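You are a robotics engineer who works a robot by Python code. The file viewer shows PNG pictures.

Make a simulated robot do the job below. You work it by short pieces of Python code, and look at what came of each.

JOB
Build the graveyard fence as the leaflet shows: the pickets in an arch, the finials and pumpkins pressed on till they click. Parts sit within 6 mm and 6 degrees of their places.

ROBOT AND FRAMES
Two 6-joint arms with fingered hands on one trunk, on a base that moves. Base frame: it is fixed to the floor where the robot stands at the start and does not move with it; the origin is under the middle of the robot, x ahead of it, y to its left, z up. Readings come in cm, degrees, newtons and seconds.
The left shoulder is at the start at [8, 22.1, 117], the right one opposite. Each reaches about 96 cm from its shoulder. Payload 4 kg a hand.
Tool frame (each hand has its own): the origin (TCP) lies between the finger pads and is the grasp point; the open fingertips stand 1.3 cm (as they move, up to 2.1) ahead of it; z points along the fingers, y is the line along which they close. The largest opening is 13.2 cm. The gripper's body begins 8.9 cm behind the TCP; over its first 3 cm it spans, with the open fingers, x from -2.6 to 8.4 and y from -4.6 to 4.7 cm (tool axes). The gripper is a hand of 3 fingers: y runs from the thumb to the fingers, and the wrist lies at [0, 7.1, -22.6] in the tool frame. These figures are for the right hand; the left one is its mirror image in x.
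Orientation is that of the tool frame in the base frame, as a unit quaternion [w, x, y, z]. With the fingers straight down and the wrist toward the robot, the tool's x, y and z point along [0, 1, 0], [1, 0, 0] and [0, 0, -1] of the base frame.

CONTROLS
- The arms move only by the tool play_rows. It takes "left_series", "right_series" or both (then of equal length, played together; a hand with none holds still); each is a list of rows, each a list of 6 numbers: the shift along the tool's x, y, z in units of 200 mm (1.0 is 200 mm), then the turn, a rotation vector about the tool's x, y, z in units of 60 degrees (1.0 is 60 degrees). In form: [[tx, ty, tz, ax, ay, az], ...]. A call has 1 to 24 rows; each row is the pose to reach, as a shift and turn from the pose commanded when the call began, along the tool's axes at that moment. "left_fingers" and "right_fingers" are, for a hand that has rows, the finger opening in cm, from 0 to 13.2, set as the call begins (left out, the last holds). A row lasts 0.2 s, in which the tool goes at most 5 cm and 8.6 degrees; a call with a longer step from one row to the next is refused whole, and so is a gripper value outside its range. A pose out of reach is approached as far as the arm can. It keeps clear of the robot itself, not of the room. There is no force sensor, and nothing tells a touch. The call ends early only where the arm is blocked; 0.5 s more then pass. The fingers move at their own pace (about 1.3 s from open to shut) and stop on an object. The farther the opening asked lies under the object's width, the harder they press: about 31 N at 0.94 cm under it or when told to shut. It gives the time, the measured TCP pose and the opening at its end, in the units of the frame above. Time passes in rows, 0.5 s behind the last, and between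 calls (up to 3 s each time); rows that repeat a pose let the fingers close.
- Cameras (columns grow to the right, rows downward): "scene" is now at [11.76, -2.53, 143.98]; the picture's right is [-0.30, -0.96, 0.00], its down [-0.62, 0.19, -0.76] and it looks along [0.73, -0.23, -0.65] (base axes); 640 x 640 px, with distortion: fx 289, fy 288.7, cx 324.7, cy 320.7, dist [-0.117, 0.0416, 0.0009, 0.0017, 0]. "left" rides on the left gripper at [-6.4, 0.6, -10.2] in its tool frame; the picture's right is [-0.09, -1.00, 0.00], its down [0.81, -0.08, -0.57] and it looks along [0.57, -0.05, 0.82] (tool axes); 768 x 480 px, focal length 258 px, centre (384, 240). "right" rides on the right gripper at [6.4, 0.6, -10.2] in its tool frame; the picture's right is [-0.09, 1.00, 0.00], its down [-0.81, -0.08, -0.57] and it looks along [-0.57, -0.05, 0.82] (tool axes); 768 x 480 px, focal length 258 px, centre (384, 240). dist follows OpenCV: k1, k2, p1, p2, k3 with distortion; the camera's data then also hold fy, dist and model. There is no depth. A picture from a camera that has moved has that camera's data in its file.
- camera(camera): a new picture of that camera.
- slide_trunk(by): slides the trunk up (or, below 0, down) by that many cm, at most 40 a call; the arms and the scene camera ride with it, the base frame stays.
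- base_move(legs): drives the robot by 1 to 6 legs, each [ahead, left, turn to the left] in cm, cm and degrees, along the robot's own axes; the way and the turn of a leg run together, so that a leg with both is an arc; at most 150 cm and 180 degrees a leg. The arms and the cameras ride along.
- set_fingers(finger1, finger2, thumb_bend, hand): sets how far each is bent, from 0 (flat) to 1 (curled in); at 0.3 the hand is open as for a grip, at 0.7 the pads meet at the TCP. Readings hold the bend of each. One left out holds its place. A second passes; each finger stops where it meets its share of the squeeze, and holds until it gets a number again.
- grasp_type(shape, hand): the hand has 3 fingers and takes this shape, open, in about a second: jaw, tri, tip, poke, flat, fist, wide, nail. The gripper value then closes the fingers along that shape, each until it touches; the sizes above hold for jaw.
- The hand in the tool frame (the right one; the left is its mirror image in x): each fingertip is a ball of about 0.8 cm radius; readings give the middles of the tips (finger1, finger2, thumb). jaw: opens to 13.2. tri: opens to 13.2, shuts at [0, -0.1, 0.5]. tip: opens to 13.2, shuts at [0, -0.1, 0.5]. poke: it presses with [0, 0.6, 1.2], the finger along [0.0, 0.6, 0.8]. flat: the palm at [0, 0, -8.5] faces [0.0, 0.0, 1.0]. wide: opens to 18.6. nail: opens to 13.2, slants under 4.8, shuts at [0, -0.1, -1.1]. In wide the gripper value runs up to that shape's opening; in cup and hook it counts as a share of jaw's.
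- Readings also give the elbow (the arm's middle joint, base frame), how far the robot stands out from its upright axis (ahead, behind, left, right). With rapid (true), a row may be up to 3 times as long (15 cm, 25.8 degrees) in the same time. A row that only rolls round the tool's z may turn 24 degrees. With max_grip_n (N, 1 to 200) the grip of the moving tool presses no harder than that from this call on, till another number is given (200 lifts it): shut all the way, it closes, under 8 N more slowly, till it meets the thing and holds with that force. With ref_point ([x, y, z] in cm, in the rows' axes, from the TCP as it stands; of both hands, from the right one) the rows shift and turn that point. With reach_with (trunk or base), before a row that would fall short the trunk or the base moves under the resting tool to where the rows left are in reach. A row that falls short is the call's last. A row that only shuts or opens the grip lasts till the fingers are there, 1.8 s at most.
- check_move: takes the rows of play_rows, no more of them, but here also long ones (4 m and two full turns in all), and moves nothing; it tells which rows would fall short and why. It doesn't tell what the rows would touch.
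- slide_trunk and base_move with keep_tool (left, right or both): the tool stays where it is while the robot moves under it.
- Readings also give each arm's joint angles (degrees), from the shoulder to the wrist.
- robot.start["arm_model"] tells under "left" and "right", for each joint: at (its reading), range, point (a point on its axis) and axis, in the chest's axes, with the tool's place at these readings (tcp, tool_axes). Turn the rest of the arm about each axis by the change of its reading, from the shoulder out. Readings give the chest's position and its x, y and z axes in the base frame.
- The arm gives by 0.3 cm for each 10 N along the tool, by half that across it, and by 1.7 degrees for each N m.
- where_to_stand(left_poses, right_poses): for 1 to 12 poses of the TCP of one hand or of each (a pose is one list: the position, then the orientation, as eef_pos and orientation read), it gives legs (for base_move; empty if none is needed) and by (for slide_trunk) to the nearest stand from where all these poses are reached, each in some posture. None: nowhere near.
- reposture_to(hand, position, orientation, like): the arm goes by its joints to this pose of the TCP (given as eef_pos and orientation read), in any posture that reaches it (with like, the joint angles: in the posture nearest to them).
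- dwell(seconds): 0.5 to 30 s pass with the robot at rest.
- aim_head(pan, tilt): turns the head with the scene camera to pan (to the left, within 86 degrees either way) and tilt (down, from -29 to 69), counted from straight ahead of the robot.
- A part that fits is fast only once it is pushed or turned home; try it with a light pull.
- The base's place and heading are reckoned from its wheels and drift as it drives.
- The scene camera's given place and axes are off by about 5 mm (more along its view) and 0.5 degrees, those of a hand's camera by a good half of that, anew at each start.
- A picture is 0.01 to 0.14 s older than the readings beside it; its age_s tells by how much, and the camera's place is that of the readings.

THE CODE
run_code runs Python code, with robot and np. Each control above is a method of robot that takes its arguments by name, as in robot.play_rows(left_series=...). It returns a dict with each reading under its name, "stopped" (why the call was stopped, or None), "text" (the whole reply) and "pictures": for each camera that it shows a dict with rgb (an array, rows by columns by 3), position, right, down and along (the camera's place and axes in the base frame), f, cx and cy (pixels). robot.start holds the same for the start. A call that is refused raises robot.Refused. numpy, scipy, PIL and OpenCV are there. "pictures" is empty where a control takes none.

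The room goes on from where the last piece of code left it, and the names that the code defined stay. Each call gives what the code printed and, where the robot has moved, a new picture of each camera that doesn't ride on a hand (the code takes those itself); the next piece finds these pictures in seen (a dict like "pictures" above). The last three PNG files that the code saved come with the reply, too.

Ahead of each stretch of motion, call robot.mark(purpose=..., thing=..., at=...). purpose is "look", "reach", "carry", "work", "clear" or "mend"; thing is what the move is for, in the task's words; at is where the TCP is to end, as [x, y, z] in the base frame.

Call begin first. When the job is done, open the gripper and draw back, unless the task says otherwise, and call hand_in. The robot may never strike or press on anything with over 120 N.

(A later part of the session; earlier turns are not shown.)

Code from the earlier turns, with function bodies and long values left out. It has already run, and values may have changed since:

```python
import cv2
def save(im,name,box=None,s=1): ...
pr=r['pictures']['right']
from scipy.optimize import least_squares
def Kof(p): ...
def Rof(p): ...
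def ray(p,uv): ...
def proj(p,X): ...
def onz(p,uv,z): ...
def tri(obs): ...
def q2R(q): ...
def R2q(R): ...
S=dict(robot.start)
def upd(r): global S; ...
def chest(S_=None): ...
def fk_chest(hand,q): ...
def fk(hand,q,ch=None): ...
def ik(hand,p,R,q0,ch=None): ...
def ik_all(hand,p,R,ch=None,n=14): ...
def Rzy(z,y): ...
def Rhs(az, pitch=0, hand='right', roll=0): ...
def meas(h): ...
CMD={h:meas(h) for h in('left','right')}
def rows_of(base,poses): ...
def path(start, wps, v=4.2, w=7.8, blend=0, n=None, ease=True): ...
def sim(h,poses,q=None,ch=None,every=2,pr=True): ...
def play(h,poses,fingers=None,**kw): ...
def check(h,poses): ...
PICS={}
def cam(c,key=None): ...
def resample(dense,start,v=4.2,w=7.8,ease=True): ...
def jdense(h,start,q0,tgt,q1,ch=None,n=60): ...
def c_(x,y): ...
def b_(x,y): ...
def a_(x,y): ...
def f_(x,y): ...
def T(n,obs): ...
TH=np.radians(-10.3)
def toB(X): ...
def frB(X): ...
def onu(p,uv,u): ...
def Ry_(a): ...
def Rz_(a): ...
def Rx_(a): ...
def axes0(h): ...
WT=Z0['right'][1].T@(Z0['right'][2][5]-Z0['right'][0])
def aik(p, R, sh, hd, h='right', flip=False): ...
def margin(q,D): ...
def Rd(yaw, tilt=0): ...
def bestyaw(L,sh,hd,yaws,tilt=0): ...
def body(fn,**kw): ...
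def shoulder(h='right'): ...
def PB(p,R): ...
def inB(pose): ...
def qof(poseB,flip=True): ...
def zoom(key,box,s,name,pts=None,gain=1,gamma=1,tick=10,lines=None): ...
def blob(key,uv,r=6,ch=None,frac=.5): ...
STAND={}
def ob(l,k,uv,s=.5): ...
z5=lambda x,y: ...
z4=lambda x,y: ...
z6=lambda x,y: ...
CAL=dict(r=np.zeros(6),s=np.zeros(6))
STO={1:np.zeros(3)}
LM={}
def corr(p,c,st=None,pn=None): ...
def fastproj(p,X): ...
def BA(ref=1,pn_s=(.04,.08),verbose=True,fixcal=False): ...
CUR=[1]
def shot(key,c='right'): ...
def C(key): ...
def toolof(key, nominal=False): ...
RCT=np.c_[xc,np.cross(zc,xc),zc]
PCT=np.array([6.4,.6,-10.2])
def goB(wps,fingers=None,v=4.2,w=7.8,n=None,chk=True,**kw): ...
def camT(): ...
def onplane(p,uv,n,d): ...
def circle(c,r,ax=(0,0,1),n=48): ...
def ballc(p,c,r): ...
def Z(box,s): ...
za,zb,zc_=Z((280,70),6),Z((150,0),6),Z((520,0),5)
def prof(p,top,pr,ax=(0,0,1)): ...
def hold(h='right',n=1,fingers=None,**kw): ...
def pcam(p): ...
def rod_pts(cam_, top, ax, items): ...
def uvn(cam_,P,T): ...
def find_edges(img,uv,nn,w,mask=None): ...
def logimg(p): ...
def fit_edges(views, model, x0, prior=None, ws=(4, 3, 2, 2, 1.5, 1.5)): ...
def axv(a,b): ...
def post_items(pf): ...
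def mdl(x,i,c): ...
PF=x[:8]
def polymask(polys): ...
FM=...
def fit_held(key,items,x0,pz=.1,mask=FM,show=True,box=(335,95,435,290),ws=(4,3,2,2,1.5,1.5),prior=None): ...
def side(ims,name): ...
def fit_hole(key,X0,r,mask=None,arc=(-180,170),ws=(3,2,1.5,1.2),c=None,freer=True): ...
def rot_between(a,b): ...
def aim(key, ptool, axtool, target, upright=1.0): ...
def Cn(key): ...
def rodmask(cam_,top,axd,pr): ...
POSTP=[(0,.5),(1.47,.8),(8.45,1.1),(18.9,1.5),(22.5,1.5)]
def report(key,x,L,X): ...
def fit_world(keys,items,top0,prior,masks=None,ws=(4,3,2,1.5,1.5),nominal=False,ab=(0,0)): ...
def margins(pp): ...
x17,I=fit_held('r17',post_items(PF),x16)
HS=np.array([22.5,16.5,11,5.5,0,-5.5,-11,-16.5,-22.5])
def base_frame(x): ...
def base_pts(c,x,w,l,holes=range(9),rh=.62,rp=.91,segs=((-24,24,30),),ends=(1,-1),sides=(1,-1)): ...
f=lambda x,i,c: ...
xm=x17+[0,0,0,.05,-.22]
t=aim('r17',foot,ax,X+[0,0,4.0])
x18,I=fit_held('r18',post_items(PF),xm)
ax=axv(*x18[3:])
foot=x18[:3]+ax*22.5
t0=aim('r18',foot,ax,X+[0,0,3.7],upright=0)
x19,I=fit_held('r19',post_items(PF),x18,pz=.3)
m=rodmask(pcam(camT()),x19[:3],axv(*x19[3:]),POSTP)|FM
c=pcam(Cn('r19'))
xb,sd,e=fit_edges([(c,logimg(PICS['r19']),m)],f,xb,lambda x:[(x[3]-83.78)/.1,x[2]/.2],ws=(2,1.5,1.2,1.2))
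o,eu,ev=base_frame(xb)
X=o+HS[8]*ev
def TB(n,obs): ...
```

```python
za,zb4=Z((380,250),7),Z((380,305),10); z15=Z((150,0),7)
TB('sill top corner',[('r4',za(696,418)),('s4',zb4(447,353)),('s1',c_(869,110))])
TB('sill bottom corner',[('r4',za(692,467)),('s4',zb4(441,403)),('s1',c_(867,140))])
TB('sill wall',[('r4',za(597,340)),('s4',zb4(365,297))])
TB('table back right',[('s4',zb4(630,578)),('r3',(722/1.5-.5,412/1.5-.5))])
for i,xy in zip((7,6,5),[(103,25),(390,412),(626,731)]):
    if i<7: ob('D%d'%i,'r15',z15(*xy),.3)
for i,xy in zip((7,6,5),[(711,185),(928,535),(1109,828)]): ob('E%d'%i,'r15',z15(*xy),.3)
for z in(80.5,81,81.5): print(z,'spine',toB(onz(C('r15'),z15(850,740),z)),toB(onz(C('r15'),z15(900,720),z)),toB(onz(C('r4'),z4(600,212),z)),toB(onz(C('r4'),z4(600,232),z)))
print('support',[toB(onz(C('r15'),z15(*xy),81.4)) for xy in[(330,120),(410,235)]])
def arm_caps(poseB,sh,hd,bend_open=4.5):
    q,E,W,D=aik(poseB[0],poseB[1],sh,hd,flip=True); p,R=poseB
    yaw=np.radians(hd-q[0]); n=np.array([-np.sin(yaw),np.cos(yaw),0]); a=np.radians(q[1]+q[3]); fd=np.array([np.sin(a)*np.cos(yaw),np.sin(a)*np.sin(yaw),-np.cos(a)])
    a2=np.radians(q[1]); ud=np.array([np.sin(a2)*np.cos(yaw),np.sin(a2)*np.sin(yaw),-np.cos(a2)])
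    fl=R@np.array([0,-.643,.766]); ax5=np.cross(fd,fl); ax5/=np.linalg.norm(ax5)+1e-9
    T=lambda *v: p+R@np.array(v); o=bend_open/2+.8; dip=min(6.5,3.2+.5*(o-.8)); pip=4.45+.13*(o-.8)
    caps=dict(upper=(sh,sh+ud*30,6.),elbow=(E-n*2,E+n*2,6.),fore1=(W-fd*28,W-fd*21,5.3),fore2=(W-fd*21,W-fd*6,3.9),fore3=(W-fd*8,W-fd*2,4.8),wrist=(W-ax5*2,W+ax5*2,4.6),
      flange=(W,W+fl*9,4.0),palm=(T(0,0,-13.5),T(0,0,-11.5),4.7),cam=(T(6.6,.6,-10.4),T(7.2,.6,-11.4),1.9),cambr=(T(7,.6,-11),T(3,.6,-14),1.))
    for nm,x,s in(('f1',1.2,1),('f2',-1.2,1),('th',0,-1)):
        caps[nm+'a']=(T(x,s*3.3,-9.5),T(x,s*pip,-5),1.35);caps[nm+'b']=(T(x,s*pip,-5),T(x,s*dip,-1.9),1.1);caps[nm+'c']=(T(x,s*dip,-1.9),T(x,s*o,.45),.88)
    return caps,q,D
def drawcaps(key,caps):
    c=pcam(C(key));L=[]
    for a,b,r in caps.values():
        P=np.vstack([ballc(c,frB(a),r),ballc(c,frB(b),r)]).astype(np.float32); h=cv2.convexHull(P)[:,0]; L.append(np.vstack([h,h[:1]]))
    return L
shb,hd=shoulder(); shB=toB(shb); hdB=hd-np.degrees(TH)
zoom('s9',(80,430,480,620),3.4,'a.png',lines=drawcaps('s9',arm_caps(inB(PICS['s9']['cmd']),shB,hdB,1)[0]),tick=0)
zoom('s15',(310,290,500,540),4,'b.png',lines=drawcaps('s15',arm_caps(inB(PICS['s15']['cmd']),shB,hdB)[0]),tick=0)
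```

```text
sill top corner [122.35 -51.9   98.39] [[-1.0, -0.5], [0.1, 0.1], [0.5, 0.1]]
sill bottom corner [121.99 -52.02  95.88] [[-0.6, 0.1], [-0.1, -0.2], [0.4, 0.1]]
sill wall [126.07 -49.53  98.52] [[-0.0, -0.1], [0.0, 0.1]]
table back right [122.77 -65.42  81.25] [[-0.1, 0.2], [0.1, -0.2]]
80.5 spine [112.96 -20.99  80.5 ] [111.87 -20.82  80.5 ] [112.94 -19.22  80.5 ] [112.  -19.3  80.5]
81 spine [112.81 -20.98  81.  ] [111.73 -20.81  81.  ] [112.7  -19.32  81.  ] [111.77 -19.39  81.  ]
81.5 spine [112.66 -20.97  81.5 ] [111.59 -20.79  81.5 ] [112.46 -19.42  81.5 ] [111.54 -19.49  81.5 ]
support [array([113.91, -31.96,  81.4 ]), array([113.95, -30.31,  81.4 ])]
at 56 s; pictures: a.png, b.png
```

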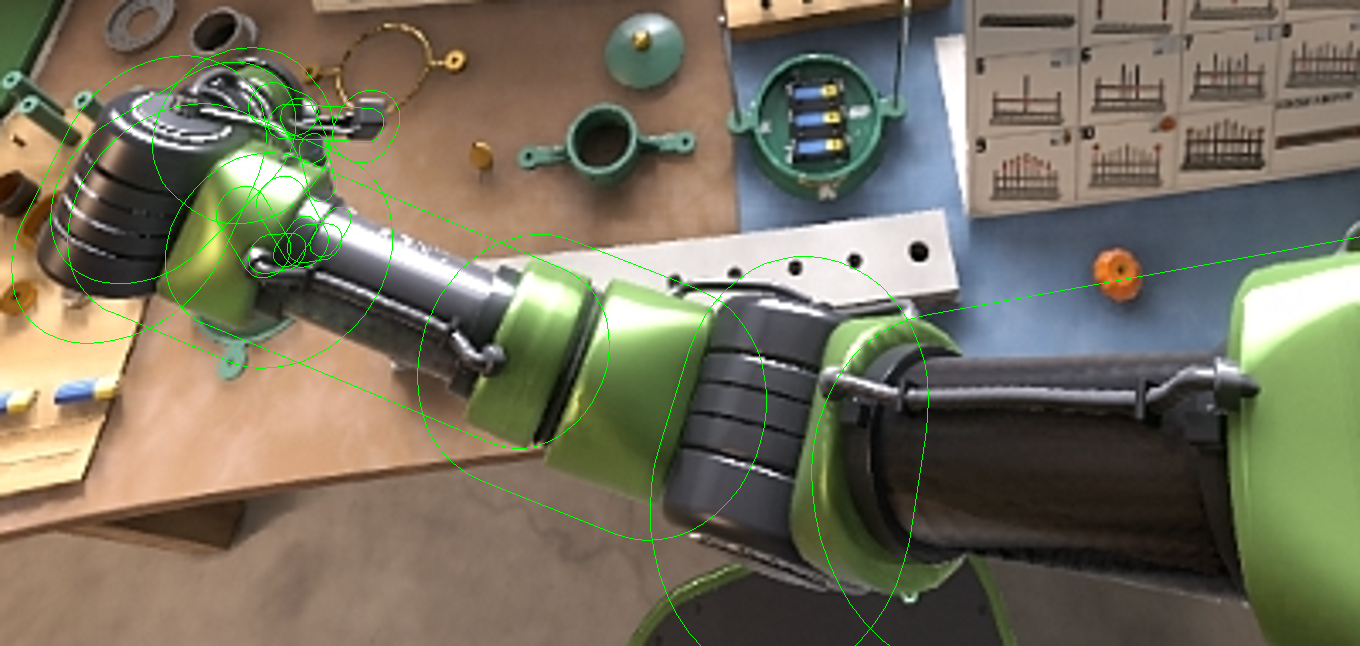

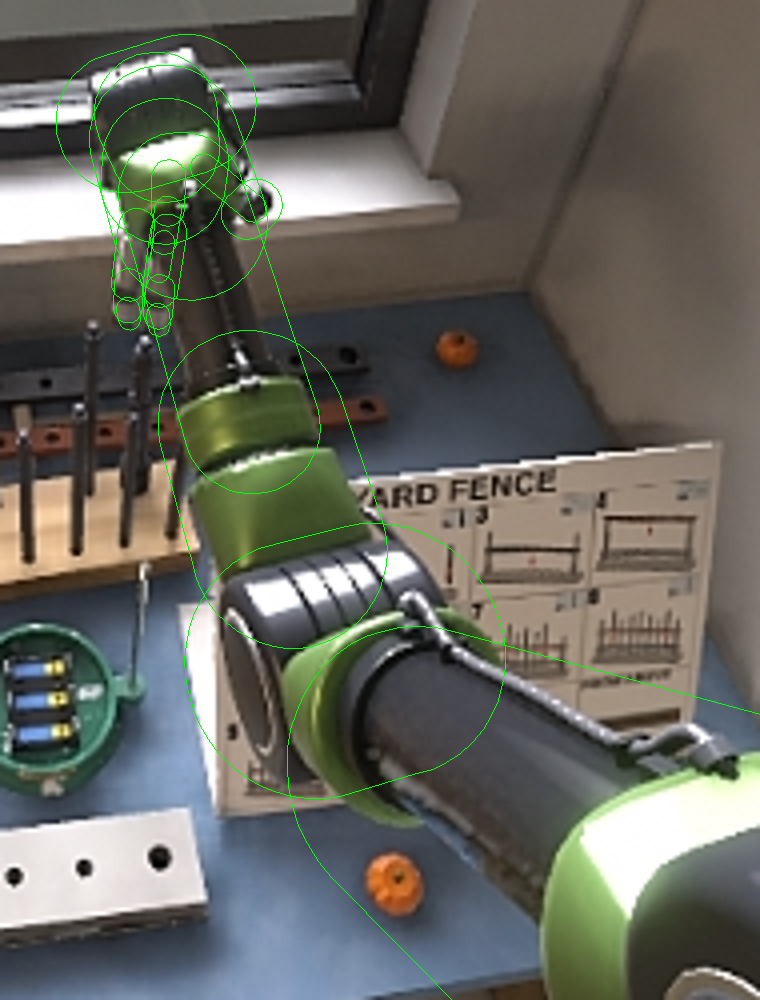

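```python
def arm_caps(poseB,sh,hd,opening=4.5,flip=True):
    q,E,W,D=aik(poseB[0],poseB[1],sh,hd,flip=flip); p,R=poseB
    yaw=np.radians(hd-q[0]); n=np.array([-np.sin(yaw),np.cos(yaw),0]); a=np.radians(q[1]+q[3]); fd=np.array([np.sin(a)*np.cos(yaw),np.sin(a)*np.sin(yaw),-np.cos(a)])
    a2=np.radians(q[1]); ud=np.array([np.sin(a2)*np.cos(yaw),np.sin(a2)*np.sin(yaw),-np.cos(a2)])
    fl=R@np.array([0,-.643,.766]); ax5=np.cross(fd,fl); ax5/=np.linalg.norm(ax5)+1e-9
    T=lambda *v: p+R@np.array(v); o=opening/2+.8; dip=min(6.5,3.1+.5*(o-.8)); pip=4.45+.13*(o-.8)
    caps=dict(upper=(sh,sh+ud*30,5.),elbow=(E-n*2,E+n*2,5.4),fore1=(W-fd*28,W-fd*21,4.6),fore2=(W-fd*21,W-fd*6,3.2),fore3=(W-fd*6,W-fd*2,4.0),wrist=(W-ax5*1.5,W+ax5*1.5,3.9),
      flange=(W,W+fl*9,3.7),palm=(T(0,0,-13.5),T(0,0,-12),4.7),cam=(T(6.6,.6,-10.4),T(7.2,.6,-11.4),1.7),cambr=(T(7,.6,-11),T(3,.6,-14),1.))
    for nm,x,s in(('f1',1.2,1),('f2',-1.2,1),('th',0,-1)):
        caps[nm+'a']=(T(x,s*3.3,-9.5),T(x,s*pip,-5),1.35);caps[nm+'b']=(T(x,s*pip,-5),T(x,s*dip,-1.9),1.1);caps[nm+'c']=(T(x,s*dip,-1.9),T(x,s*o,.45),.85)
    return caps,q,D
RODS={n:(toB(LM[n]),.6) for n in('T1','T2','P1','P2','P3','P4','P5')}
RODS.update(lanL=(np.array([82.94,5.67,105.]),.4),lanR=(np.array([82.9,-10.4,105.]),.4),postL=(np.array([68.42,34.95,106.3]),1.1),postR=(np.array([68.4,-10.05,106.3]),1.1))
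def dbox(P,lo,hi): return np.linalg.norm(np.maximum(0,np.maximum(np.array(lo)-P,P-np.array(hi))),axis=1)
def drect(P,o,e1,e2):
    l1,l2=np.linalg.norm(e1),np.linalg.norm(e2); a=np.clip((P-o)@e1/l1**2,0,1); b=np.clip((P-o)@e2/l2**2,0,1); return np.linalg.norm(P-o-np.outer(a,e1)-np.outer(b,e2),axis=1)
BOX=dict(sill=([122,-52,95.9],[140,90,98.4]),wall=([126,-200,0],[140,200,96]),wall2=([126,-200,0],[140,-49,300]),glass=([137,-200,0],[150,200,300]),side=([-200,-90,0],[200,-68,300]),table=([57.5,-65.3,76],[124.5,200,79.6]),rack=([92.8,-18.3,79],[104.6,6.6,83.7]),fbase=([64.5,-13.5,79],[72.3,38.4,83.8]),lantern=([76,-12,79],[90,7.5,85]))
RECT=dict(leaf=(np.array([71.4,-15.9,79.8]),np.array([-1,-42,0.]),np.array([15.5,-.1,26.6])),leaf2=(np.array([102,12,79.8]),np.array([-1,42,0.]),np.array([15.5,0,26.6])))
def clear(caps,skip=(),skipcap=()):
    names=[k for k in caps if k not in skipcap]; P=np.vstack([np.linspace(caps[k][0],caps[k][1],8) for k in names]); r=np.repeat([caps[k][2] for k in names],8); nm=np.repeat(names,8); out=[]
    def add(n,d):
        if n in skip: return
        d=d-r; i=d.argmin(); out.append((round(float(d[i]),1),n,str(nm[i])))
    for n,(t,rr) in RODS.items(): add(n,np.hypot(np.maximum(0,np.hypot(P[:,0]-t[0],P[:,1]-t[1])-rr),np.maximum(0,P[:,2]-t[2])))
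    for n,(lo,hi) in BOX.items(): add(n,dbox(P,lo,hi))
    for n,a in RECT.items(): add(n,drect(P,*a))
    return sorted(out)
def ev(pose,sh,hd,op=4.5,skip=('table',)):
    caps,q,D=arm_caps(pose,sh,hd,op); return round(float(margin(q,D)),1),clear(caps,skip)[0]
res=[]
for us in(50,53,56,59):
  for vs in(-25,-30,-35,-40):
    for zs in(135,140,145,150):
      for t in(0,5):
        sh=np.array([us,vs,zs],float); o=[]
        for p in[(116.3,-18,82.4),(109.2,-18,82.4)]: o.append(ev((np.array(p),Rd(0,t)),sh,45,5.5,skip=('table','sill','rack','wall')))
        pl2=[ev((np.array([68.4,12,z]),Rd(0,t)),np.array([us,vs,z2],float),45,3,skip=('table','fbase')) for z2 in(zs,157) for z in(110,88)]
        if min(a[0] for a in o)>4: res.append((min(a[1][0] for a in o),(us,vs,zs,t),o,[a[0] for a in pl2],min(a[1] for a in pl2)))
res.sort(key=lambda x:-x[0])
for r_ in res[:30]: print(r_)
```

```text
(-1.6, (59, -35, 150, 0), [(9.6, (1.5, 'leaf', 'fore1')), (23.7, (-1.6, 'leaf', 'fore2'))], [1.1, 27.3, 8.8, 26.9], (3.8, 'postR', 'fore1'))
(-1.8, (59, -30, 150, 0), [(14.5, (0.4, 'leaf', 'fore1')), (15.0, (-1.8, 'leaf', 'fore2'))], [-1.1, 25.6, 7.0, 35.1], (3.4, 'postR', 'fore1'))
(-1.9, (59, -40, 150, 5), [(7.2, (1.2, 'leaf', 'fore1')), (30.6, (-1.9, 'leaf', 'fore2'))], [5.1, 29.0, 12.0, 6.5], (5.4, 'postR', 'fore1'))
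(-2.0, (59, -25, 150, 0), [(5.2, (-0.4, 'T1', 'fore2')), (5.7, (-2.0, 'T1', 'fore3'))], [-2.5, 25.0, 6.1, 34.1], (3.4, 'postR', 'fore1'))
(-2.1, (56, -25, 150, 0), [(5.8, (-0.4, 'T1', 'fore2')), (5.3, (-2.1, 'T1', 'fore3'))], [0.1, 28.0, 8.8, 37.1], (5.0, 'postR', 'fore1'))
(-2.3, (56, -25, 150, 5), [(8.0, (-0.6, 'T1', 'fore2')), (7.5, (-2.3, 'T1', 'fore3'))], [1.9, 27.4, 9.8, 35.9], (5.7, 'postR', 'fore1'))
(-2.3, (56, -30, 150, 5), [(8.7, (0.3, 'T1', 'fore2')), (17.9, (-2.3, 'leaf', 'fore2'))], [3.0, 27.8, 10.5, 36.6], (5.6, 'postR', 'fore1'))
(-2.3, (59, -40, 145, 0), [(18.0, (-2.0, 'leaf', 'fore1')), (26.8, (-2.3, 'leaf', 'fore2'))], [-1.0, 23.4, 11.4, 8.7], (2.8, 'postR', 'fore1'))
(-2.4, (56, -40, 145, 5), [(12.0, (-1.8, 'leaf', 'fore1')), (29.8, (-2.4, 'leaf', 'fore2'))], [2.7, 25.6, 14.3, 6.1], (5.0, 'postR', 'fore1'))
(-2.4, (59, -25, 150, 5), [(7.3, (-1.6, 'leaf', 'fore1')), (8.0, (-2.4, 'leaf', 'fore2'))], [-1.0, 24.1, 6.8, 32.6], (4.0, 'postR', 'fore1'))
(-2.5, (53, -30, 145, 0), [(7.2, (-0.3, 'leaf', 'fore1')), (10.9, (-2.5, 'leaf', 'fore2'))], [-1.9, 24.5, 12.1, 40.5], (5.6, 'postR', 'fore1'))
(-2.6, (50, -25, 145, 5), [(4.2, (-0.7, 'T1', 'fore2')), (4.4, (-2.6, 'leaf', 'fore2'))], [1.6, 27.8, 15.8, 42.4], (6.6, 'lantern', 'thc'))
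(-2.6, (53, -40, 140, 0), [(8.4, (-2.3, 'leaf', 'fore1')), (21.8, (-2.6, 'leaf', 'fore2'))], [-1.5, 21.7, 15.8, 6.4], (4.8, 'postR', 'fore1'))
(-2.6, (59, -35, 150, 5), [(14.2, (-0.3, 'leaf', 'fore1')), (28.2, (-2.6, 'leaf', 'fore2'))], [2.5, 26.6, 9.5, 24.6], (4.5, 'postR', 'fore1'))
(-2.7, (56, -40, 145, 0), [(6.7, (0.2, 'leaf', 'fore1')), (26.1, (-2.7, 'leaf', 'fore2'))], [1.0, 25.7, 13.6, 7.9], (4.0, 'postR', 'fore1'))
(-2.7, (59, -30, 150, 5), [(18.0, (-1.2, 'leaf', 'fore1')), (18.6, (-2.7, 'leaf', 'fore2'))], [0.5, 24.9, 7.8, 33.7], (4.1, 'postR', 'fore1'))
(-2.8, (53, -35, 145, 5), [(7.6, (-1.1, 'leaf', 'fore1')), (21.5, (-2.8, 'leaf', 'fore2'))], [2.4, 25.9, 14.6, 23.1], (6.3, 'postR', 'fore1'))
(-2.8, (56, -30, 145, 0), [(10.8, (-2.4, 'leaf', 'fore1')), (11.3, (-2.8, 'leaf', 'fore2'))], [-4.2, 21.9, 9.6, 37.8], (4.1, 'postR', 'fore1'))
(-2.9, (50, -30, 140, 0), [(8.2, (-2.4, 'leaf', 'fore1')), (8.3, (-2.9, 'leaf', 'fore2'))], [-5.0, 20.8, 14.6, 39.3], (5.1, 'postR', 'elbow'))
(-2.9, (53, -25, 145, 5), [(4.7, (-2.8, 'leaf', 'fore1')), (4.6, (-2.9, 'leaf', 'fore2'))], [-0.9, 24.7, 12.8, 39.2], (5.9, 'postR', 'elbow'))
(-2.9, (53, -30, 145, 5), [(12.8, (-2.2, 'leaf', 'fore1')), (13.2, (-2.9, 'leaf', 'fore2'))], [0.4, 24.8, 13.3, 39.6], (6.5, 'postR', 'elbow'))
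(-2.9, (56, -35, 145, 0), [(13.8, (-1.4, 'leaf', 'fore1')), (18.9, (-2.9, 'leaf', 'fore2'))], [-1.9, 23.2, 11.1, 26.1], (3.9, 'postR', 'fore1'))
(-3.0, (56, -35, 145, 5), [(19.1, (-3.0, 'leaf', 'fore1')), (22.0, (-2.6, 'leaf', 'fore2'))], [0.1, 23.2, 12.0, 24.2], (4.9, 'postR', 'fore1'))
(-3.1, (59, -35, 145, 0), [(18.4, (-3.1, 'leaf', 'fore1')), (19.7, (-2.7, 'leaf', 'fore2'))], [-4.0, 20.8, 8.8, 26.9], (2.6, 'postR', 'fore1'))
(-3.3, (50, -35, 140, 5), [(9.3, (-3.3, 'leaf', 'fore1')), (17.2, (-2.4, 'leaf', 'fore2'))], [0.1, 22.7, 17.1, 21.4], (6.6, 'lantern', 'thc'))
(-3.4, (59, -40, 145, 5), [(23.0, (-3.4, 'leaf', 'fore1')), (30.6, (-2.8, 'leaf', 'fore2'))], [0.6, 23.1, 12.0, 6.5], (3.8, 'postR', 'fore1'))
(-3.7, (53, -35, 140, 0), [(15.3, (-3.7, 'leaf', 'fore1')), (15.3, (-2.4, 'leaf', 'fore2'))], [-4.6, 19.5, 13.5, 24.5], (4.2, 'postR', 'elbow'))
(-3.7, (56, -30, 145, 5), [(13.1, (-3.7, 'leaf', 'fore1')), (13.8, (-2.8, 'leaf', 'fore2'))], [-2.0, 21.9, 10.5, 36.6], (4.9, 'postR', 'elbow'))
(-3.8, (59, -30, 145, 0), [(10.8, (-3.8, 'leaf', 'fore1')), (12.1, (-2.9, 'leaf', 'fore2'))], [-6.4, 19.2, 7.0, 35.1], (2.6, 'postR', 'fore1'))
(-4.0, (50, -40, 135, 0), [(7.7, (-4.0, 'leaf', 'fore1')), (18.4, (-3.3, 'leaf', 'fore1'))], [-3.6, 18.1, 18.1, 4.3], (5.0, 'postR', 'elbow'))
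at 56 s; pictures: none, as the robot has not moved
```

```python
cB=toB([S['chest position'][0],S['chest position'][1],0]); print('centre',cB)
b=TB('button',[('s4',(282.5,632.5)),('r17',(460,133)),('r9',(485,22))]); 
def rel(XB):
    c,Cc=chest(); return (frB(XB)-[c[0],c[1],0])
print(rel(b))
zoom('r17',(400,0,768,200),3.6,'a.png',gamma=.6,tick=20)
zoom('s1',(90,395,460,470),3.8,'b.png',gamma=.7,tick=20)
zoom('s3',(130,440,460,500),4.2,'c.png',gamma=.7,tick=20)
```

```text
centre [29.74  1.83  0.  ]
button [42.14 17.51 26.47] [[0.1, 1.5], [0.8, 0.6], [-1.8, -1.3]]
[15.   13.21 26.47]
at 56 s; pictures: a.png, b.png, c.png
```

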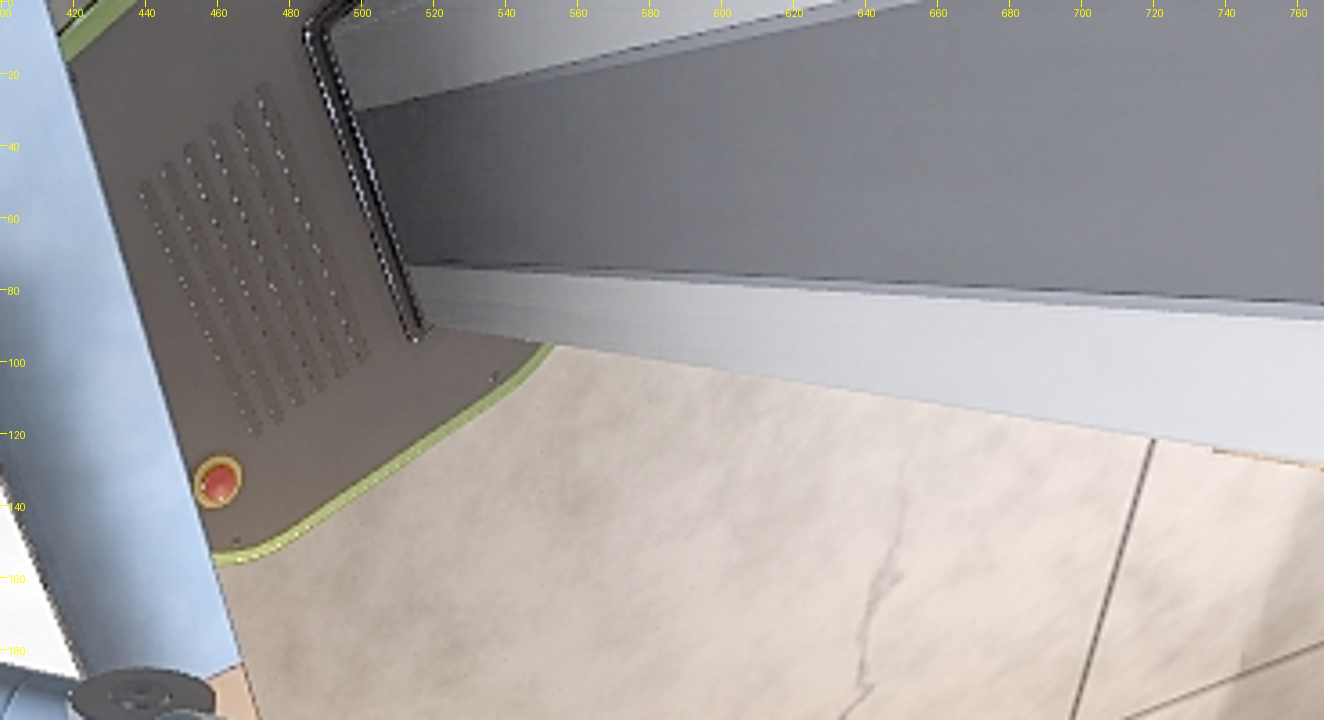

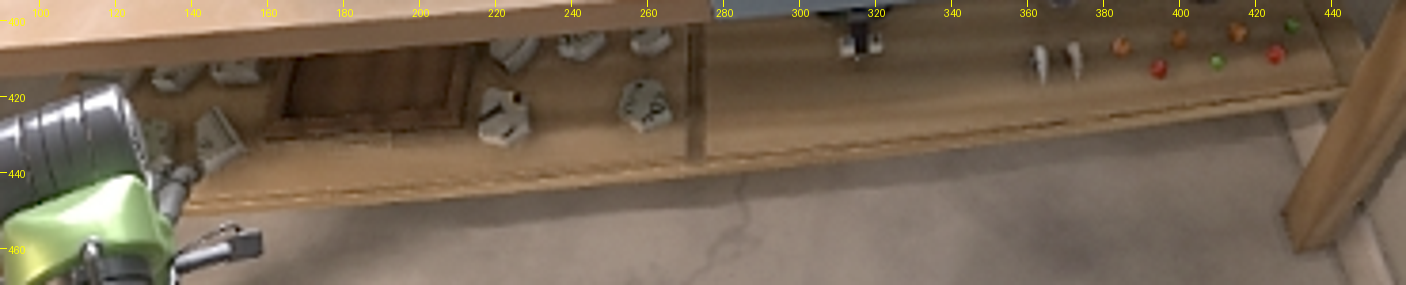

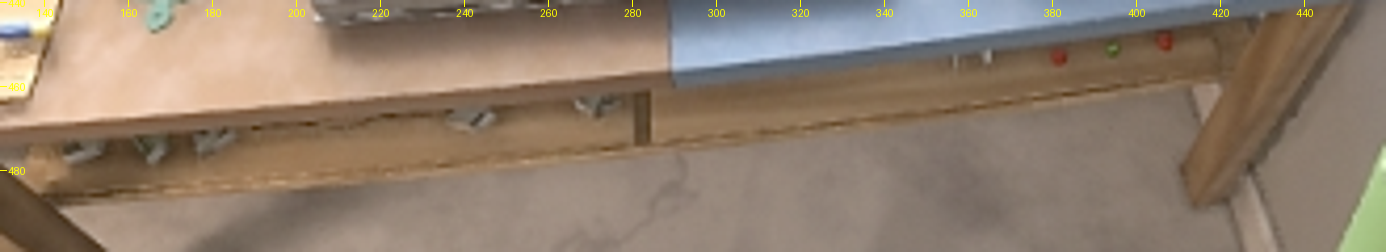

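```python
zs1,zs3,z17=Z((90,395),3.8),Z((130,440),4.2),Z((400,0),3.6)
sh_=TB('shelf edge',[('s1',zs1(698,160)),('s3',zs3(642,144))])
TB('red1',[('s1',zs1(1159,68)),('s3',zs3(1059,56))]);TB('red2',[('s1',zs1(1275,53)),('s3',zs3(1164,40))])
print('shelf front bottom',toB(onu(C('s1'),zs1(698,172),sh_[0]-.5)))
for z in(24,26):
    print(z,'column',[rel(toB(onz(C('r17'),z17(*xy),z)))[:2] for xy in[(310,30),(415,340)]])
    print('  outline r17',[rel(toB(onz(C('r17'),z17(*xy),z)))[:2] for xy in[(230,562),(290,540),(510,390),(552,350),(70,60)]])
    print('  outline s4',[rel(toB(onz(C('s4'),uv,z)))[:2] for uv in[(262,630),(272,609),(300,593),(340,579),(358,583),(372,603),(384,635)]])
    print('  r0',[onz(pr,(x/3,y/3),z)[:2] for x,y in[(712,210),(760,285),(830,308),(1040,285),(1105,235),(1122,120),(858,195)]])
res=[]
for us in(56,59,62,65):
  for vs in(-25,-30,-35,-40):
    for zs in(150,154,158.5):
        sh=np.array([us,vs,zs],float); o=[]
        for p,ts in[((116.3,-18.5,82.4),(0,5)),((109.2,-18.5,82.4),(-8,-4,0))]:
            c_all=[(ev((np.array(p),Rd(0,t)),sh,60,5.5,skip=('table','rack','wall')),t) for t in ts]; c_all=[c for c in c_all if c[0][0]>3]
            o.append(max(c_all,key=lambda c:c[0][1][0]) if c_all else None)
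        if all(o): res.append((min(a[0][1][0] for a in o),(us,vs,zs),o))
res.sort(key=lambda x:-x[0])
for r_ in res[:20]: print(r_)
```

```text
shelf edge [70.34 13.68 31.53] [[-0.5, 0.2], [0.4, -0.1]]
red1 [ 73.91 -38.68  34.18] [[-0.0, -0.0], [0.0, 0.0]]
red2 [ 74.14 -52.68  33.9 ] [[-0.2, -0.1], [0.2, 0.1]]
shelf front bottom [69.84 13.68 29.87]
24 column [array([ -6.56, -12.76]), array([-6.35, 13.89])]
  outline r17 [array([17.22, 22.08]), array([11.02, 23.92]), array([-12.83,  23.91]), array([-17.3,  22.9]), array([ 10.4 , -22.35])]
  outline s4 [array([18.46, 20.99]), array([22.98, 16.29]), array([24.34,  4.17]), array([ 23.69, -13.45]), array([ 20.1 , -20.35]), array([ 12.51, -23.45]), array([  3.14, -24.18])]
  r0 [array([-23.93, -13.17]), array([-21.29, -21.09]), array([-13.62, -24.31]), array([ 12.69, -24.26]), array([ 21.24, -19.87]), array([24.47, -9.38]), array([ -6.59, -13.34])]
26 column [array([ -5.73, -13.  ]), array([-5.53, 13.09])]
  outline r17 [array([17.55, 21.11]), array([11.48, 22.91]), array([-11.88,  22.9 ]), array([-16.25,  21.91]), array([ 10.87, -22.4 ])]
  outline s4 [array([18.37, 20.69]), array([22.83, 16.05]), array([24.18,  4.08]), array([ 23.53, -13.32]), array([ 19.99, -20.13]), array([ 12.5 , -23.19]), array([  3.24, -23.91])]
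  r0 [array([-22.98, -13.2 ]), array([-20.39, -20.97]), array([-12.87, -24.13]), array([ 12.96, -24.09]), array([ 21.35, -19.77]), array([24.52, -9.48]), array([ -5.96, -13.37])]
(1.4, (62, -40, 154), [((4.4, (2.2, 'sill', 'palm')), 5), ((15.8, (1.4, 'T1', 'fore3')), -8)])
(1.1, (65, -35, 158.5), [((3.8, (2.2, 'T1', 'fore2')), 5), ((15.3, (1.1, 'T1', 'fore3')), -8)])
(0.9, (62, -35, 154), [((11.2, (1.9, 'leaf', 'fore1')), 5), ((21.5, (0.9, 'T1', 'fore3')), -8)])
(0.8, (65, -40, 154), [((13.8, (1.9, 'leaf', 'fore1')), 5), ((25.1, (0.8, 'leaf', 'fore1')), -8)])
(0.6, (65, -30, 158.5), [((8.8, (1.2, 'T1', 'fore2')), 5), ((17.2, (0.6, 'T1', 'fore3')), -8)])
(0.3, (59, -30, 154), [((6.1, (0.9, 'T1', 'fore2')), 5), ((12.5, (0.3, 'T1', 'fore3')), -8)])
(0.3, (62, -30, 154), [((12.2, (1.0, 'sill', 'palm')), 0), ((13.0, (0.3, 'T1', 'fore3')), -8)])
(0.1, (56, -35, 150), [((4.1, (1.6, 'T1', 'fore2')), 5), ((15.9, (0.1, 'leaf', 'fore1')), -8)])
(0.1, (65, -35, 154), [((17.1, (1.0, 'sill', 'palm')), 0), ((22.5, (0.1, 'leaf', 'fore1')), -8)])
(-0.1, (65, -25, 158.5), [((8.7, (0.3, 'T1', 'fore2')), 0), ((6.5, (-0.1, 'T1', 'fore2')), -8)])
(-0.1, (65, -30, 154), [((17.5, (1.0, 'sill', 'palm')), 0), ((13.9, (-0.1, 'leaf', 'fore1')), -8)])
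(-0.2, (65, -25, 154), [((6.6, (0.2, 'T1', 'fore2')), 0), ((4.6, (-0.2, 'T1', 'fore2')), -8)])
(-0.3, (59, -25, 154), [((5.0, (0.1, 'T1', 'fore2')), 0), ((3.7, (-0.3, 'T1', 'fore2')), -8)])
(-0.3, (62, -25, 154), [((6.7, (0.2, 'T1', 'fore2')), 0), ((4.0, (-0.3, 'T1', 'fore2')), -8)])
(-0.4, (56, -30, 150), [((4.1, (1.0, 'sill', 'palm')), 0), ((9.9, (-0.4, 'leaf', 'fore1')), -8)])
(-0.4, (59, -40, 150), [((3.4, (1.0, 'sill', 'palm')), 0), ((19.5, (-0.4, 'leaf', 'fore1')), -8)])
(-0.9, (59, -35, 150), [((10.2, (1.0, 'sill', 'palm')), 0), ((20.1, (-0.9, 'leaf', 'fore1')), -4)])
(-1.2, (59, -30, 150), [((13.6, (0.3, 'leaf', 'fore1')), 0), ((12.0, (-1.2, 'leaf', 'fore2')), -4)])
(-1.3, (56, -25, 150), [((4.8, (-0.0, 'T1', 'fore2')), 0), ((3.1, (-1.3, 'T1', 'fore3')), -4)])
(-1.4, (62, -40, 150), [((13.9, (1.0, 'leaf', 'fore1')), 0), ((26.0, (-1.4, 'leaf', 'fore1')), -8)])
at 56 s; pictures: none, as the robot has not moved
```

```python
def Rdr(yaw,tilt=0,roll=0): return Rd(yaw,tilt)@Ry_(np.radians(-roll))   # roll>0: the wrist moves toward the camera side
print(Rdr(0,0,10)@WT)
for nm,p,cands in[('dark',(116.3,-18,82.4),[(0,t,r) for t in(0,3,6) for r in(0,8)]),('red',(109.2,-18,82.4),[(0,t,r) for t in(-8,-4,0) for r in(0,8)]),('red fwd',(109.2,-18,82.4),[(180,t,r) for t in(0,-5,-9) for r in(0,-8)])]:
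    print(nm)
    for us in(56,59,62,65):
        res=[]
        for vs in(-15,-20,-25,-30,-35,-40):
            for zs in(146,149,152,155,158.5):
                for y,t,r in cands:
                    m,c=ev((np.array(p),Rdr(y,t,r)),np.array([us,vs,zs],float),60,5.2,skip=('table','rack','wall','sill'))
                    if m>4: res.append((c,m,(us,vs,zs),(y,t,r)))
        res.sort(key=lambda x:-x[0][0]); print('  ',res[:3])
```

```text
[-7.07 -3.91 22.22]
dark
   [((2.0, 'leaf', 'fore1'), 4.5, (56, -35, 149), (0, 0, 8)), ((1.8, 'leaf', 'fore1'), 4.4, (56, -30, 152), (0, 6, 8)), ((1.5, 'T1', 'fore2'), 4.8, (56, -35, 149), (0, 3, 0))]
   [((2.9, 'T1', 'fore2'), 4.3, (59, -30, 155), (0, 6, 8)), ((2.9, 'leaf', 'fore1'), 5.8, (59, -35, 152), (0, 0, 8)), ((2.1, 'leaf', 'fore1'), 5.8, (59, -40, 149), (0, 0, 0))]
   [((4.2, 'leaf', 'fore1'), 5.8, (62, -35, 155), (0, 0, 8)), ((3.4, 'leaf', 'fore1'), 4.4, (62, -40, 155), (0, 6, 8)), ((3.2, 'leaf', 'fore1'), 6.9, (62, -30, 155), (0, 0, 8))]
   [((4.4, 'T1', 'fore2'), 4.6, (65, -35, 158.5), (0, 3, 8)), ((3.9, 'T1', 'fore3'), 6.3, (65, -35, 158.5), (0, 6, 8)), ((3.8, 'leaf', 'fore1'), 9.7, (65, -40, 155), (0, 0, 8))]
red
   [((2.4, 'leaf', 'fore1'), 5.8, (56, -40, 152), (0, -8, 8)), ((2.2, 'T1', 'fore3'), 4.8, (56, -30, 155), (0, -8, 8)), ((2.1, 'T1', 'fore3'), 5.7, (56, -35, 155), (0, -4, 8))]
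   [((3.3, 'T1', 'fore3'), 5.7, (59, -40, 155), (0, -8, 8)), ((2.6, 'leaf', 'fore1'), 9.8, (59, -40, 155), (0, -4, 8)), ((2.5, 'leaf', 'fore1'), 11.6, (59, -35, 155), (0, -8, 8))]
   [((2.9, 'T1', 'fore3'), 8.3, (62, -35, 158.5), (0, -8, 8)), ((2.8, 'T1', 'fore3'), 6.1, (62, -40, 158.5), (0, -4, 8)), ((2.3, 'T1', 'fore3'), 7.1, (62, -30, 158.5), (0, -8, 8))]
   [((3.5, 'T1', 'fore3'), 11.5, (65, -40, 158.5), (0, -8, 8)), ((3.0, 'T1', 'fore3'), 17.4, (65, -35, 158.5), (0, -8, 8)), ((2.9, 'T1', 'wrist'), 14.8, (65, -40, 158.5), (0, -4, 8))]
red fwd
   [((1.5, 'leaf', 'fore1'), 6.6, (56, -30, 146), (180, -9, -8)), ((1.2, 'T1', 'fore2'), 5.0, (56, -30, 146), (180, -9, 0)), ((0.8, 'leaf', 'fore1'), 8.0, (56, -25, 146), (180, -9, -8))]
   [((3.3, 'leaf', 'fore1'), 5.4, (59, -35, 149), (180, -9, -8)), ((2.6, 'leaf', 'fore1'), 4.7, (59, -40, 146), (180, -9, 0)), ((2.5, 'T1', 'fore1'), 4.5, (59, -35, 146), (180, -5, 0))]
   [((4.4, 'leaf', 'fore1'), 6.9, (62, -35, 152), (180, -9, -8)), ((3.4, 'leaf', 'fore1'), 6.9, (62, -40, 149), (180, -9, 0)), ((3.3, 'leaf', 'fore1'), 11.0, (62, -30, 152), (180, -9, -8))]
   [((5.2, 'T2', 'cam'), 5.1, (65, -40, 152), (180, -5, -8)), ((4.5, 'T2', 'cam'), 7.2, (65, -35, 155), (180, -9, -8)), ((4.5, 'leaf', 'fore1'), 6.0, (65, -40, 149), (180, 0, -8))]
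at 56 s; pictures: none, as the robot has not moved
```

```python
g0,R0=inB(CMD['right'])
goB([(g0+[0,0,6],R0),(g0+[5,-2,14],Rd(-15,-2))])
shot('r21')
def drive_to(cu,cv,hd_):
    c,Cc=chest(); cB=toB([c[0],c[1],0])[:2]; h0=np.degrees(np.arctan2(Cc[1,0],Cc[0,0])-TH); th=np.radians(hd_-h0)
    d=Rz_(-np.radians(h0))[:2,:2]@(np.array([cu,cv])-cB)
    if abs(th)>1e-3: d=np.linalg.solve(np.array([[np.sin(th),-(1-np.cos(th))],[1-np.cos(th),np.sin(th)]])/th,d)
    leg=[float(d[0]),float(d[1]),float(np.degrees(th))]; print('leg',leg)
    body('base_move',legs=[leg]); CUR[0]+=1
    shb,hd=shoulder(); print('centre',toB(chest()[0]),'shoulder',toB(shb),'heading',hd-np.degrees(TH))
robot.mark(purpose='reach',thing='dark lower rail',at=list(frB([116.3,-18,82.4])))
drive_to(39.3,-30.6,60)
shot('r22'); shot('s22','scene')
zoom('r22',(0,0,768,480),1.7,'a.png',pts=proj(C('r22'),np.array(list(LM.values()))),tick=50)
zoom('r21',(0,0,768,480),1.7,'b.png',pts=proj(C('r21'),np.array(list(LM.values()))),tick=50)
```

```text
rows 5 min margin 7.3
right t 58.2 at [ 70.1  -25.66 117.59] dev [-0.05  0.06  0.11] rot dev [-0.08  0.18 -0.12] open 5.13 chest z 156.83
leg [-11.153762619365747, -33.067269644165165, 49.84326112238924]
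base_move stopped None t 61.0 base [33.52, -36.97, 51.2] chest [33.07, -36.23, 156.86] [[0.6285, 0.7778, -0.0017], [-0.7778, 0.6285, -0.0026], [-0.0009, 0.0029, 1.0]] right [ 75.82 -18.84 117.58] dev [ 0.01 -0.25  0.07] [-0.2   0.04 -0.23]
centre [ 39.02 -29.73 156.86] shoulder [ 62.12 -33.6  156.9 ] heading 61.359987209718
at 61 s; pictures: scene, a.png, b.png
```

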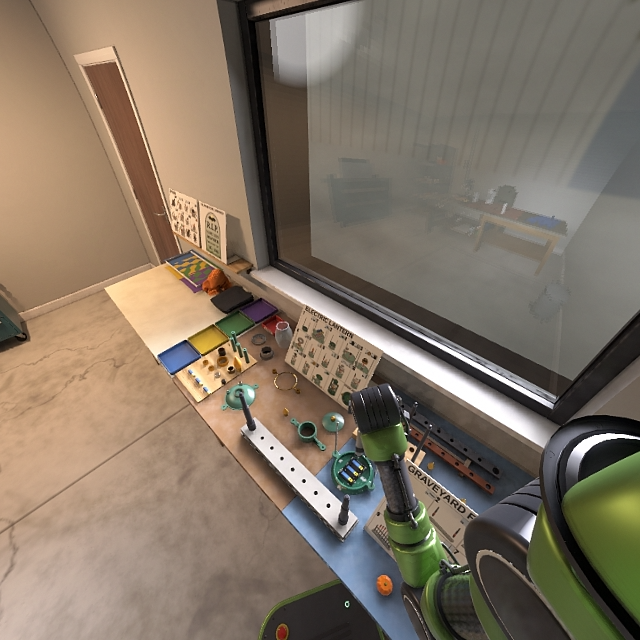

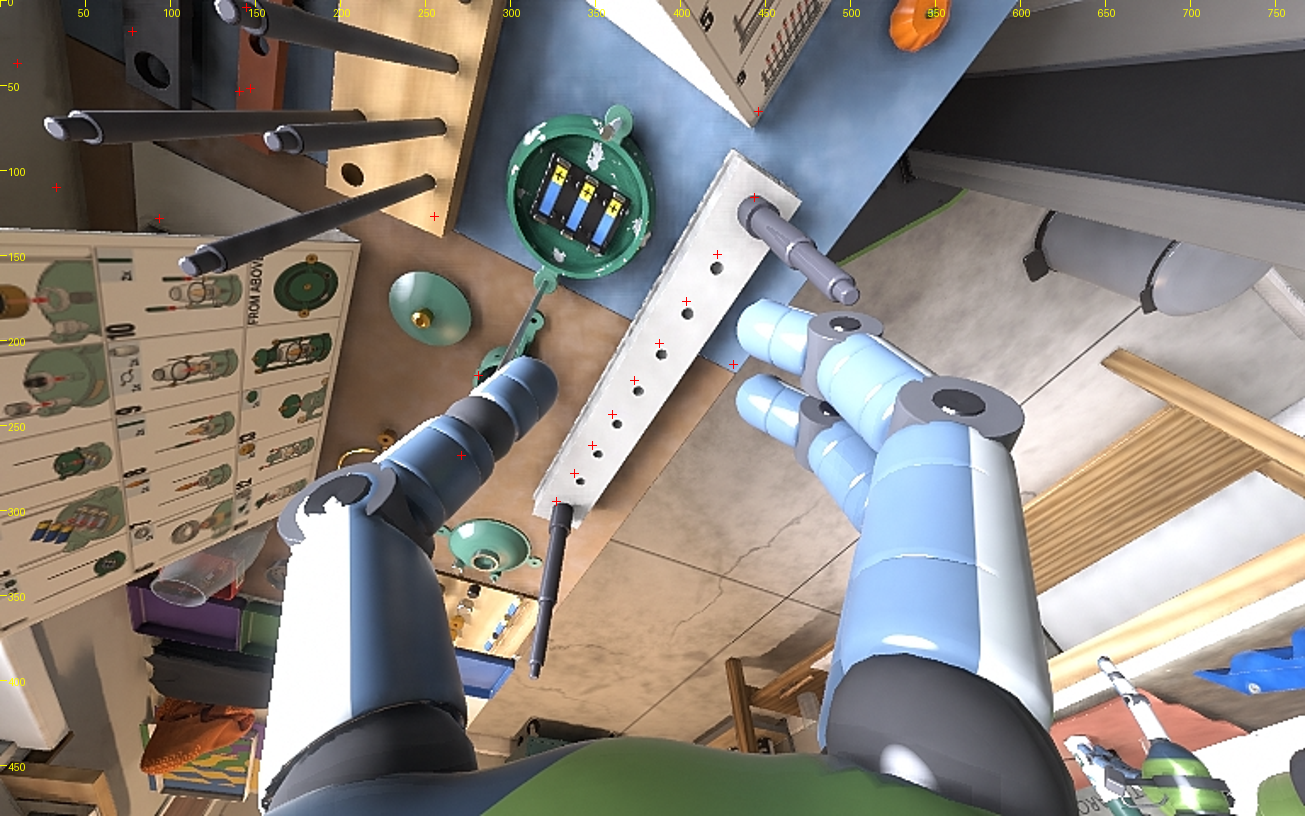

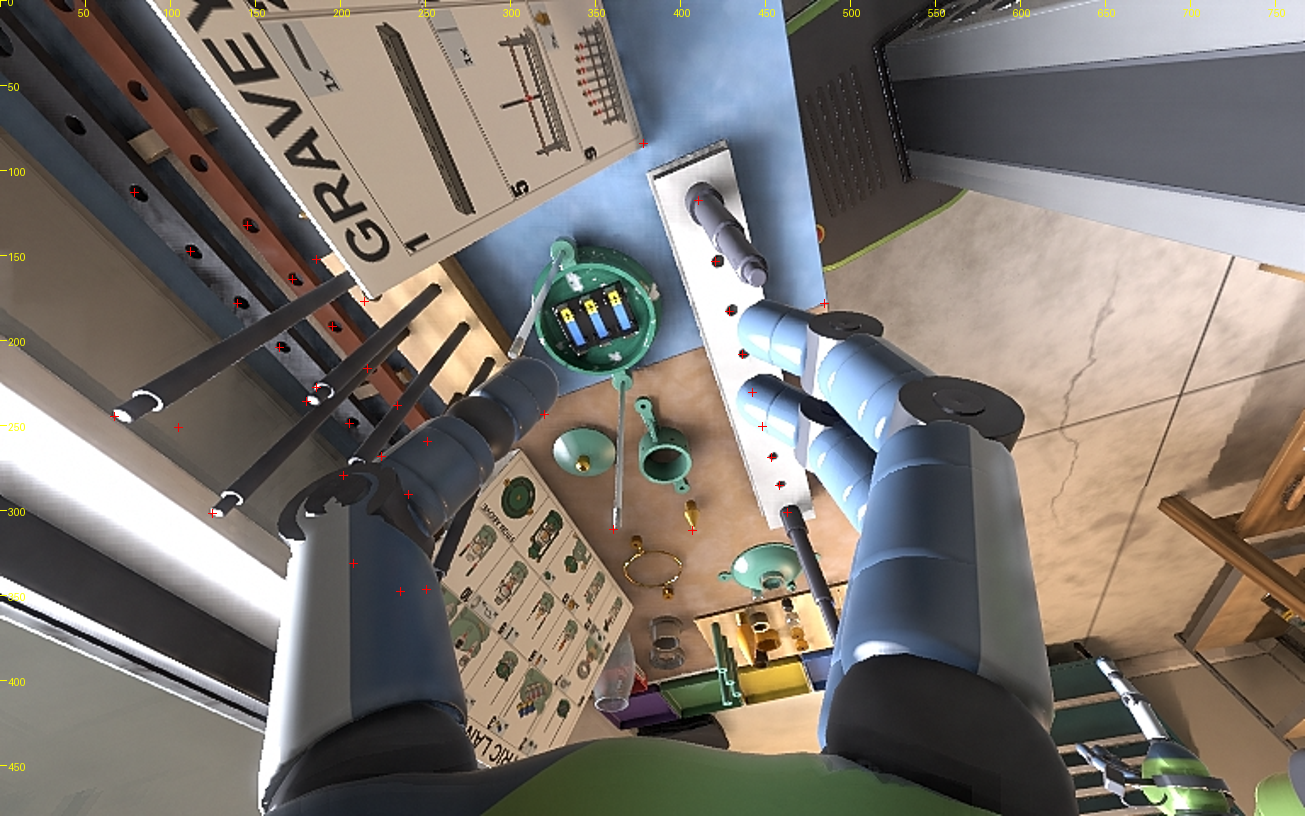

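```python
PIV=np.array([35.,-5,0])
def toW(p,R,st):
    if st is None: return np.array(p,float),R
    D=Rz_(np.radians(st[2])); return PIV+D@(np.array(p)-PIV)+[st[0],st[1],0],D@R
def frW(p,R,st):
    if st is None: return np.array(p,float),R
    D=Rz_(np.radians(st[2])); return PIV+D.T@(np.array(p)-[st[0],st[1],0]-PIV),D.T@R
APPL={}   # stand -> offset now applied to readings and commands
def meas(h): return toW(np.array(S[h+'_eef_pos'],float),q2R(S[h+'_orientation']),APPL.get(CUR[0]))
def chest(S_=None):
    s=S_ or S; Cc=np.array(s['chest axes']).T; u,_,vt=np.linalg.svd(Cc); return toW(np.array(s['chest position'],float),u@vt,APPL.get(CUR[0]))
def toolof(key):
    p=PICS[key]; R=Rof(p)@RCT.T; return toW(np.array(p['position'])-R@PCT,R,APPL.get(STAND[key]))
def Cn(key): return corr(PICS[key],CAL[key[0]],APPL.get(STAND[key]))
def apply_stand():
    k=CUR[0]; old=APPL.get(k); new=STO[k].copy()
    for h in CMD: CMD[h]=toW(*frW(*CMD[h],old),new)
    for key in PICS:
        if STAND.get(key)==k and 'cmd' in PICS[key]: PICS[key]['cmd']=toW(*frW(*PICS[key]['cmd'],old),new)
    APPL[k]=new; shb,hd=shoulder(); print('stand',k,new,'centre',toB(chest()[0]),'shoulder',toB(shb),'heading %.1f'%(hd-np.degrees(TH)))
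def mark(purpose,thing,atB): robot.mark(purpose=purpose,thing=thing,at=[round(float(v),1) for v in frW(frB(atB),np.eye(3),APPL.get(CUR[0]))[0]])
def register(obs,st0=None):
    # obs: list of (key,name,uv): solve the present stand's offset with the landmarks fixed
    def res(x): return np.concatenate([fastproj(corr(PICS[k],CAL[k[0]],x),LM[n][None])[0]-uv for k,n,uv in obs])
    s=least_squares(res,st0 if st0 is not None else np.zeros(3),loss='soft_l1'); print('stand',s.x,'rms',np.sqrt((s.fun**2).mean())); STO[CUR[0]]=s.x; return s.x
g17=lambda x,y:(x/1.7-.5,y/1.7-.5)
o=[('r22','H%d'%i,blob('r22',g17(*xy),6)[0]) for i,xy in zip(range(8,1,-1),[(716,268),(687,313),(661,354),(638,391),(617,424),(598,454),(580,481)])]
o+=[('r22','P1',g17(187,266)),('r22','P2',g17(55,128)),('r22','P3',g17(272,140)),('r22','D1',g17(152,70))]
register(o)
def auto_holes(key,names,rad,frac=.5,s=.3,tol=2.5):
    out=[]
    for n in names:
        pr_=proj(C(key),LM[n]); uv,a=blob(key,pr_,rad,frac=frac)
        if np.linalg.norm(uv-pr_)<tol: ob(n,key,uv,s); out.append((n,np.round(uv-pr_,1).tolist()))
        else: out.append((n,'no'))
    print(key,out)
for k,n,uv in o: ob(n,k,uv,.3 if n[0]=='H' else .8)
auto_holes('s22',['H%d'%i for i in range(2,9)],4)
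auto_holes('r21',['H8','H7','H3','H2'],6)
auto_holes('r21',['D7','D6','D5','E6','E5'],7,s=.6)
auto_holes('r15',['H8','H7','H6','H5','H4','H3'],7,frac=.8,s=.4)
auto_holes('s20',['H%d'%i for i in range(2,9)],4)
for i in range(7): ob('D%d'%(i+1),'r15',fit_hole('r15',LM['D%d'%(i+1)],1.15 if i==0 else .7,ws=(2,1.5))[0]@np.zeros((3,2))+proj(C('r15'),fit_hole('r15',LM['D%d'%(i+1)],1.15 if i==0 else .7,ws=(2,1.5))[0]),.35)
sd=BA(); apply_stand()
for n in LM:
    if n[0] in'HDETP': print(n,toB(LM[n]),sd[n])
```

```text
stand [ 0.8  -0.55 -1.2 ] rms 0.6456520670801554
s22 [('H2', [-0.6, -0.6]), ('H3', [-0.8, -0.6]), ('H4', [-0.8, -0.5]), ('H5', [-0.9, -0.5]), ('H6', [-0.8, -0.4]), ('H7', [-0.9, -0.5]), ('H8', [-1.0, -0.6])]
r21 [('H8', [1.5, -0.1]), ('H7', [1.6, -0.6]), ('H3', [1.3, -0.6]), ('H2', [1.3, -0.5])]
r21 [('D7', 'no'), ('D6', [2.0, 0.4]), ('D5', 'no'), ('E6', [1.6, 0.4]), ('E5', [1.7, 0.0])]
r15 [('H8', [0.7, 0.6]), ('H7', [1.4, -0.4]), ('H6', [1.3, -0.3]), ('H5', [1.2, -0.2]), ('H4', [1.4, -0.2]), ('H3', [1.3, -0.2])]
s20 [('H2', [-0.1, -0.2]), ('H3', [-0.2, -0.1]), ('H4', [-0.3, 0.0]), ('H5', [-0.2, -0.1]), ('H6', [-0.1, -0.1]), ('H7', [-0.1, 0.1]), ('H8', [-0.5, 0.1])]
cost 104.5515225368752 n 326 cal {'r': array([ 0.19,  0.13, -0.1 ,  0.31, -0.09, -0.02]), 's': array([ 0.32,  0.09, -0.29, -0.27, -0.03,  0.03])} sd [0.06 0.07 0.11 0.07 0.05 0.06 0.22 0.18 0.13 0.1  0.12 0.08] stands {0: array([-0.66, -0.13,  0.  ]), 2: array([ 0.66, -0.64, -1.17])}
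r1 rms 0.35 pn [ 0.01  0.01  0.02 -0.04  0.07 -0.03] []
r15 rms 0.10 pn [-0.01 -0.    0.01  0.02 -0.05 -0.02] []
r2 rms 0.31 pn [ 0.01  0.01 -0.03 -0.04 -0.1  -0.02] []
r21 rms 0.14 pn [-0.03 -0.   -0.01 -0.02 -0.13  0.04] []
r22 rms 0.25 pn [ 0.01  0.03 -0.02 -0.05 -0.01 -0.01] []
r3 rms 0.11 pn [ 0.   -0.01  0.01  0.09  0.06  0.03] []
r4 rms 0.14 pn [-0.01 -0.   -0.    0.02 -0.02  0.02] []
r5 rms 0.29 pn [ 0.04 -0.01  0.   -0.01  0.09 -0.03] [('H8', [0.1, 1.9])]
r6 rms 0.09 pn [-0.   -0.02  0.01  0.07  0.08  0.02] []
r9 rms 0.08 pn [-0.    0.01  0.01 -0.02 -0.01  0.  ] []
s1 rms 0.37 pn [-0.    0.   -0.    0.01 -0.04  0.02] [('P1', [-0.1, -1.6])]
s2 rms 0.05 pn [-0.01 -0.   -0.    0.01 -0.03  0.02] []
s20 rms 0.07 pn [ 0.   -0.   -0.   -0.01 -0.01 -0.01] []
s22 rms 0.05 pn [ 0.01 -0.    0.    0.01  0.07 -0.05] []
s3 rms 0.06 pn [-0.    0.   -0.   -0.02 -0.02  0.01] []
s4 rms 0.22 pn [ 0.    0.    0.   -0.    0.02  0.02] []
s5 rms 0.07 pn [ 0.   -0.   -0.   -0.01 -0.   -0.01] []
stand 2 [ 0.66 -0.64 -1.17] centre [ 39.14 -30.31 156.86] shoulder [ 62.16 -34.65 156.9 ] heading 60.2
H1 [68.48 34.99 83.71] [0.08 0.11 0.14]
H2 [68.48 28.97 83.74] [0.08 0.1  0.13]
H3 [68.48 23.45 83.74] [0.08 0.1  0.13]
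H4 [68.48 17.96 83.73] [0.08 0.09 0.13]
H5 [68.46 12.46 83.73] [0.08 0.09 0.13]
H6 [68.44  6.96 83.74] [0.08 0.09 0.13]
H7 [68.43  1.46 83.73] [0.08 0.08 0.13]
H8 [68.4  -4.09 83.75] [0.08 0.08 0.13]
H9 [ 68.43 -10.06  83.7 ] [0.1  0.09 0.15]
D2 [116.25  -1.09  82.78] [0.13 0.08 0.2 ]
D3 [116.3   -6.55  82.48] [0.12 0.07 0.19]
D4 [116.18 -12.04  82.5 ] [0.12 0.07 0.18]
D5 [116.1  -17.52  82.52] [0.21 0.08 0.47]
D6 [116.09 -23.01  82.35] [0.14 0.08 0.26]
D7 [115.92 -28.48  82.54] [0.18 0.14 0.42]
E4 [109.23 -11.92  82.41] [0.11 0.09 0.24]
E5 [109.12 -17.42  82.48] [0.12 0.07 0.24]
E6 [109.04 -22.92  82.41] [0.11 0.08 0.23]
T2 [102.    -9.   108.97] [0.1  0.07 0.13]
P5 [ 96.16 -11.72 104.12] [0.09 0.07 0.13]
P4 [ 95.84  -7.23 106.42] [0.1  0.08 0.14]
P3 [ 95.64  -2.57 103.94] [0.1  0.08 0.13]
P1 [ 95.27   2.03 109.06] [0.09 0.07 0.11]
P2 [101.44   0.07 106.47] [0.09 0.07 0.12]
T1 [ 96.44 -16.29 111.47] [0.12 0.08 0.13]
D1 [116.5    4.93  82.4 ] [0.14 0.09 0.21]
E1 [109.52   5.03  82.4 ] [0.21 0.11 0.58]
E2 [109.38  -0.95  82.52] [0.16 0.08 0.45]
E3 [109.33  -6.43  82.36] [0.14 0.09 0.38]
E7 [108.96 -28.43  82.38] [0.13 0.12 0.4 ]
at 61 s; pictures: none, as the robot has not moved
```

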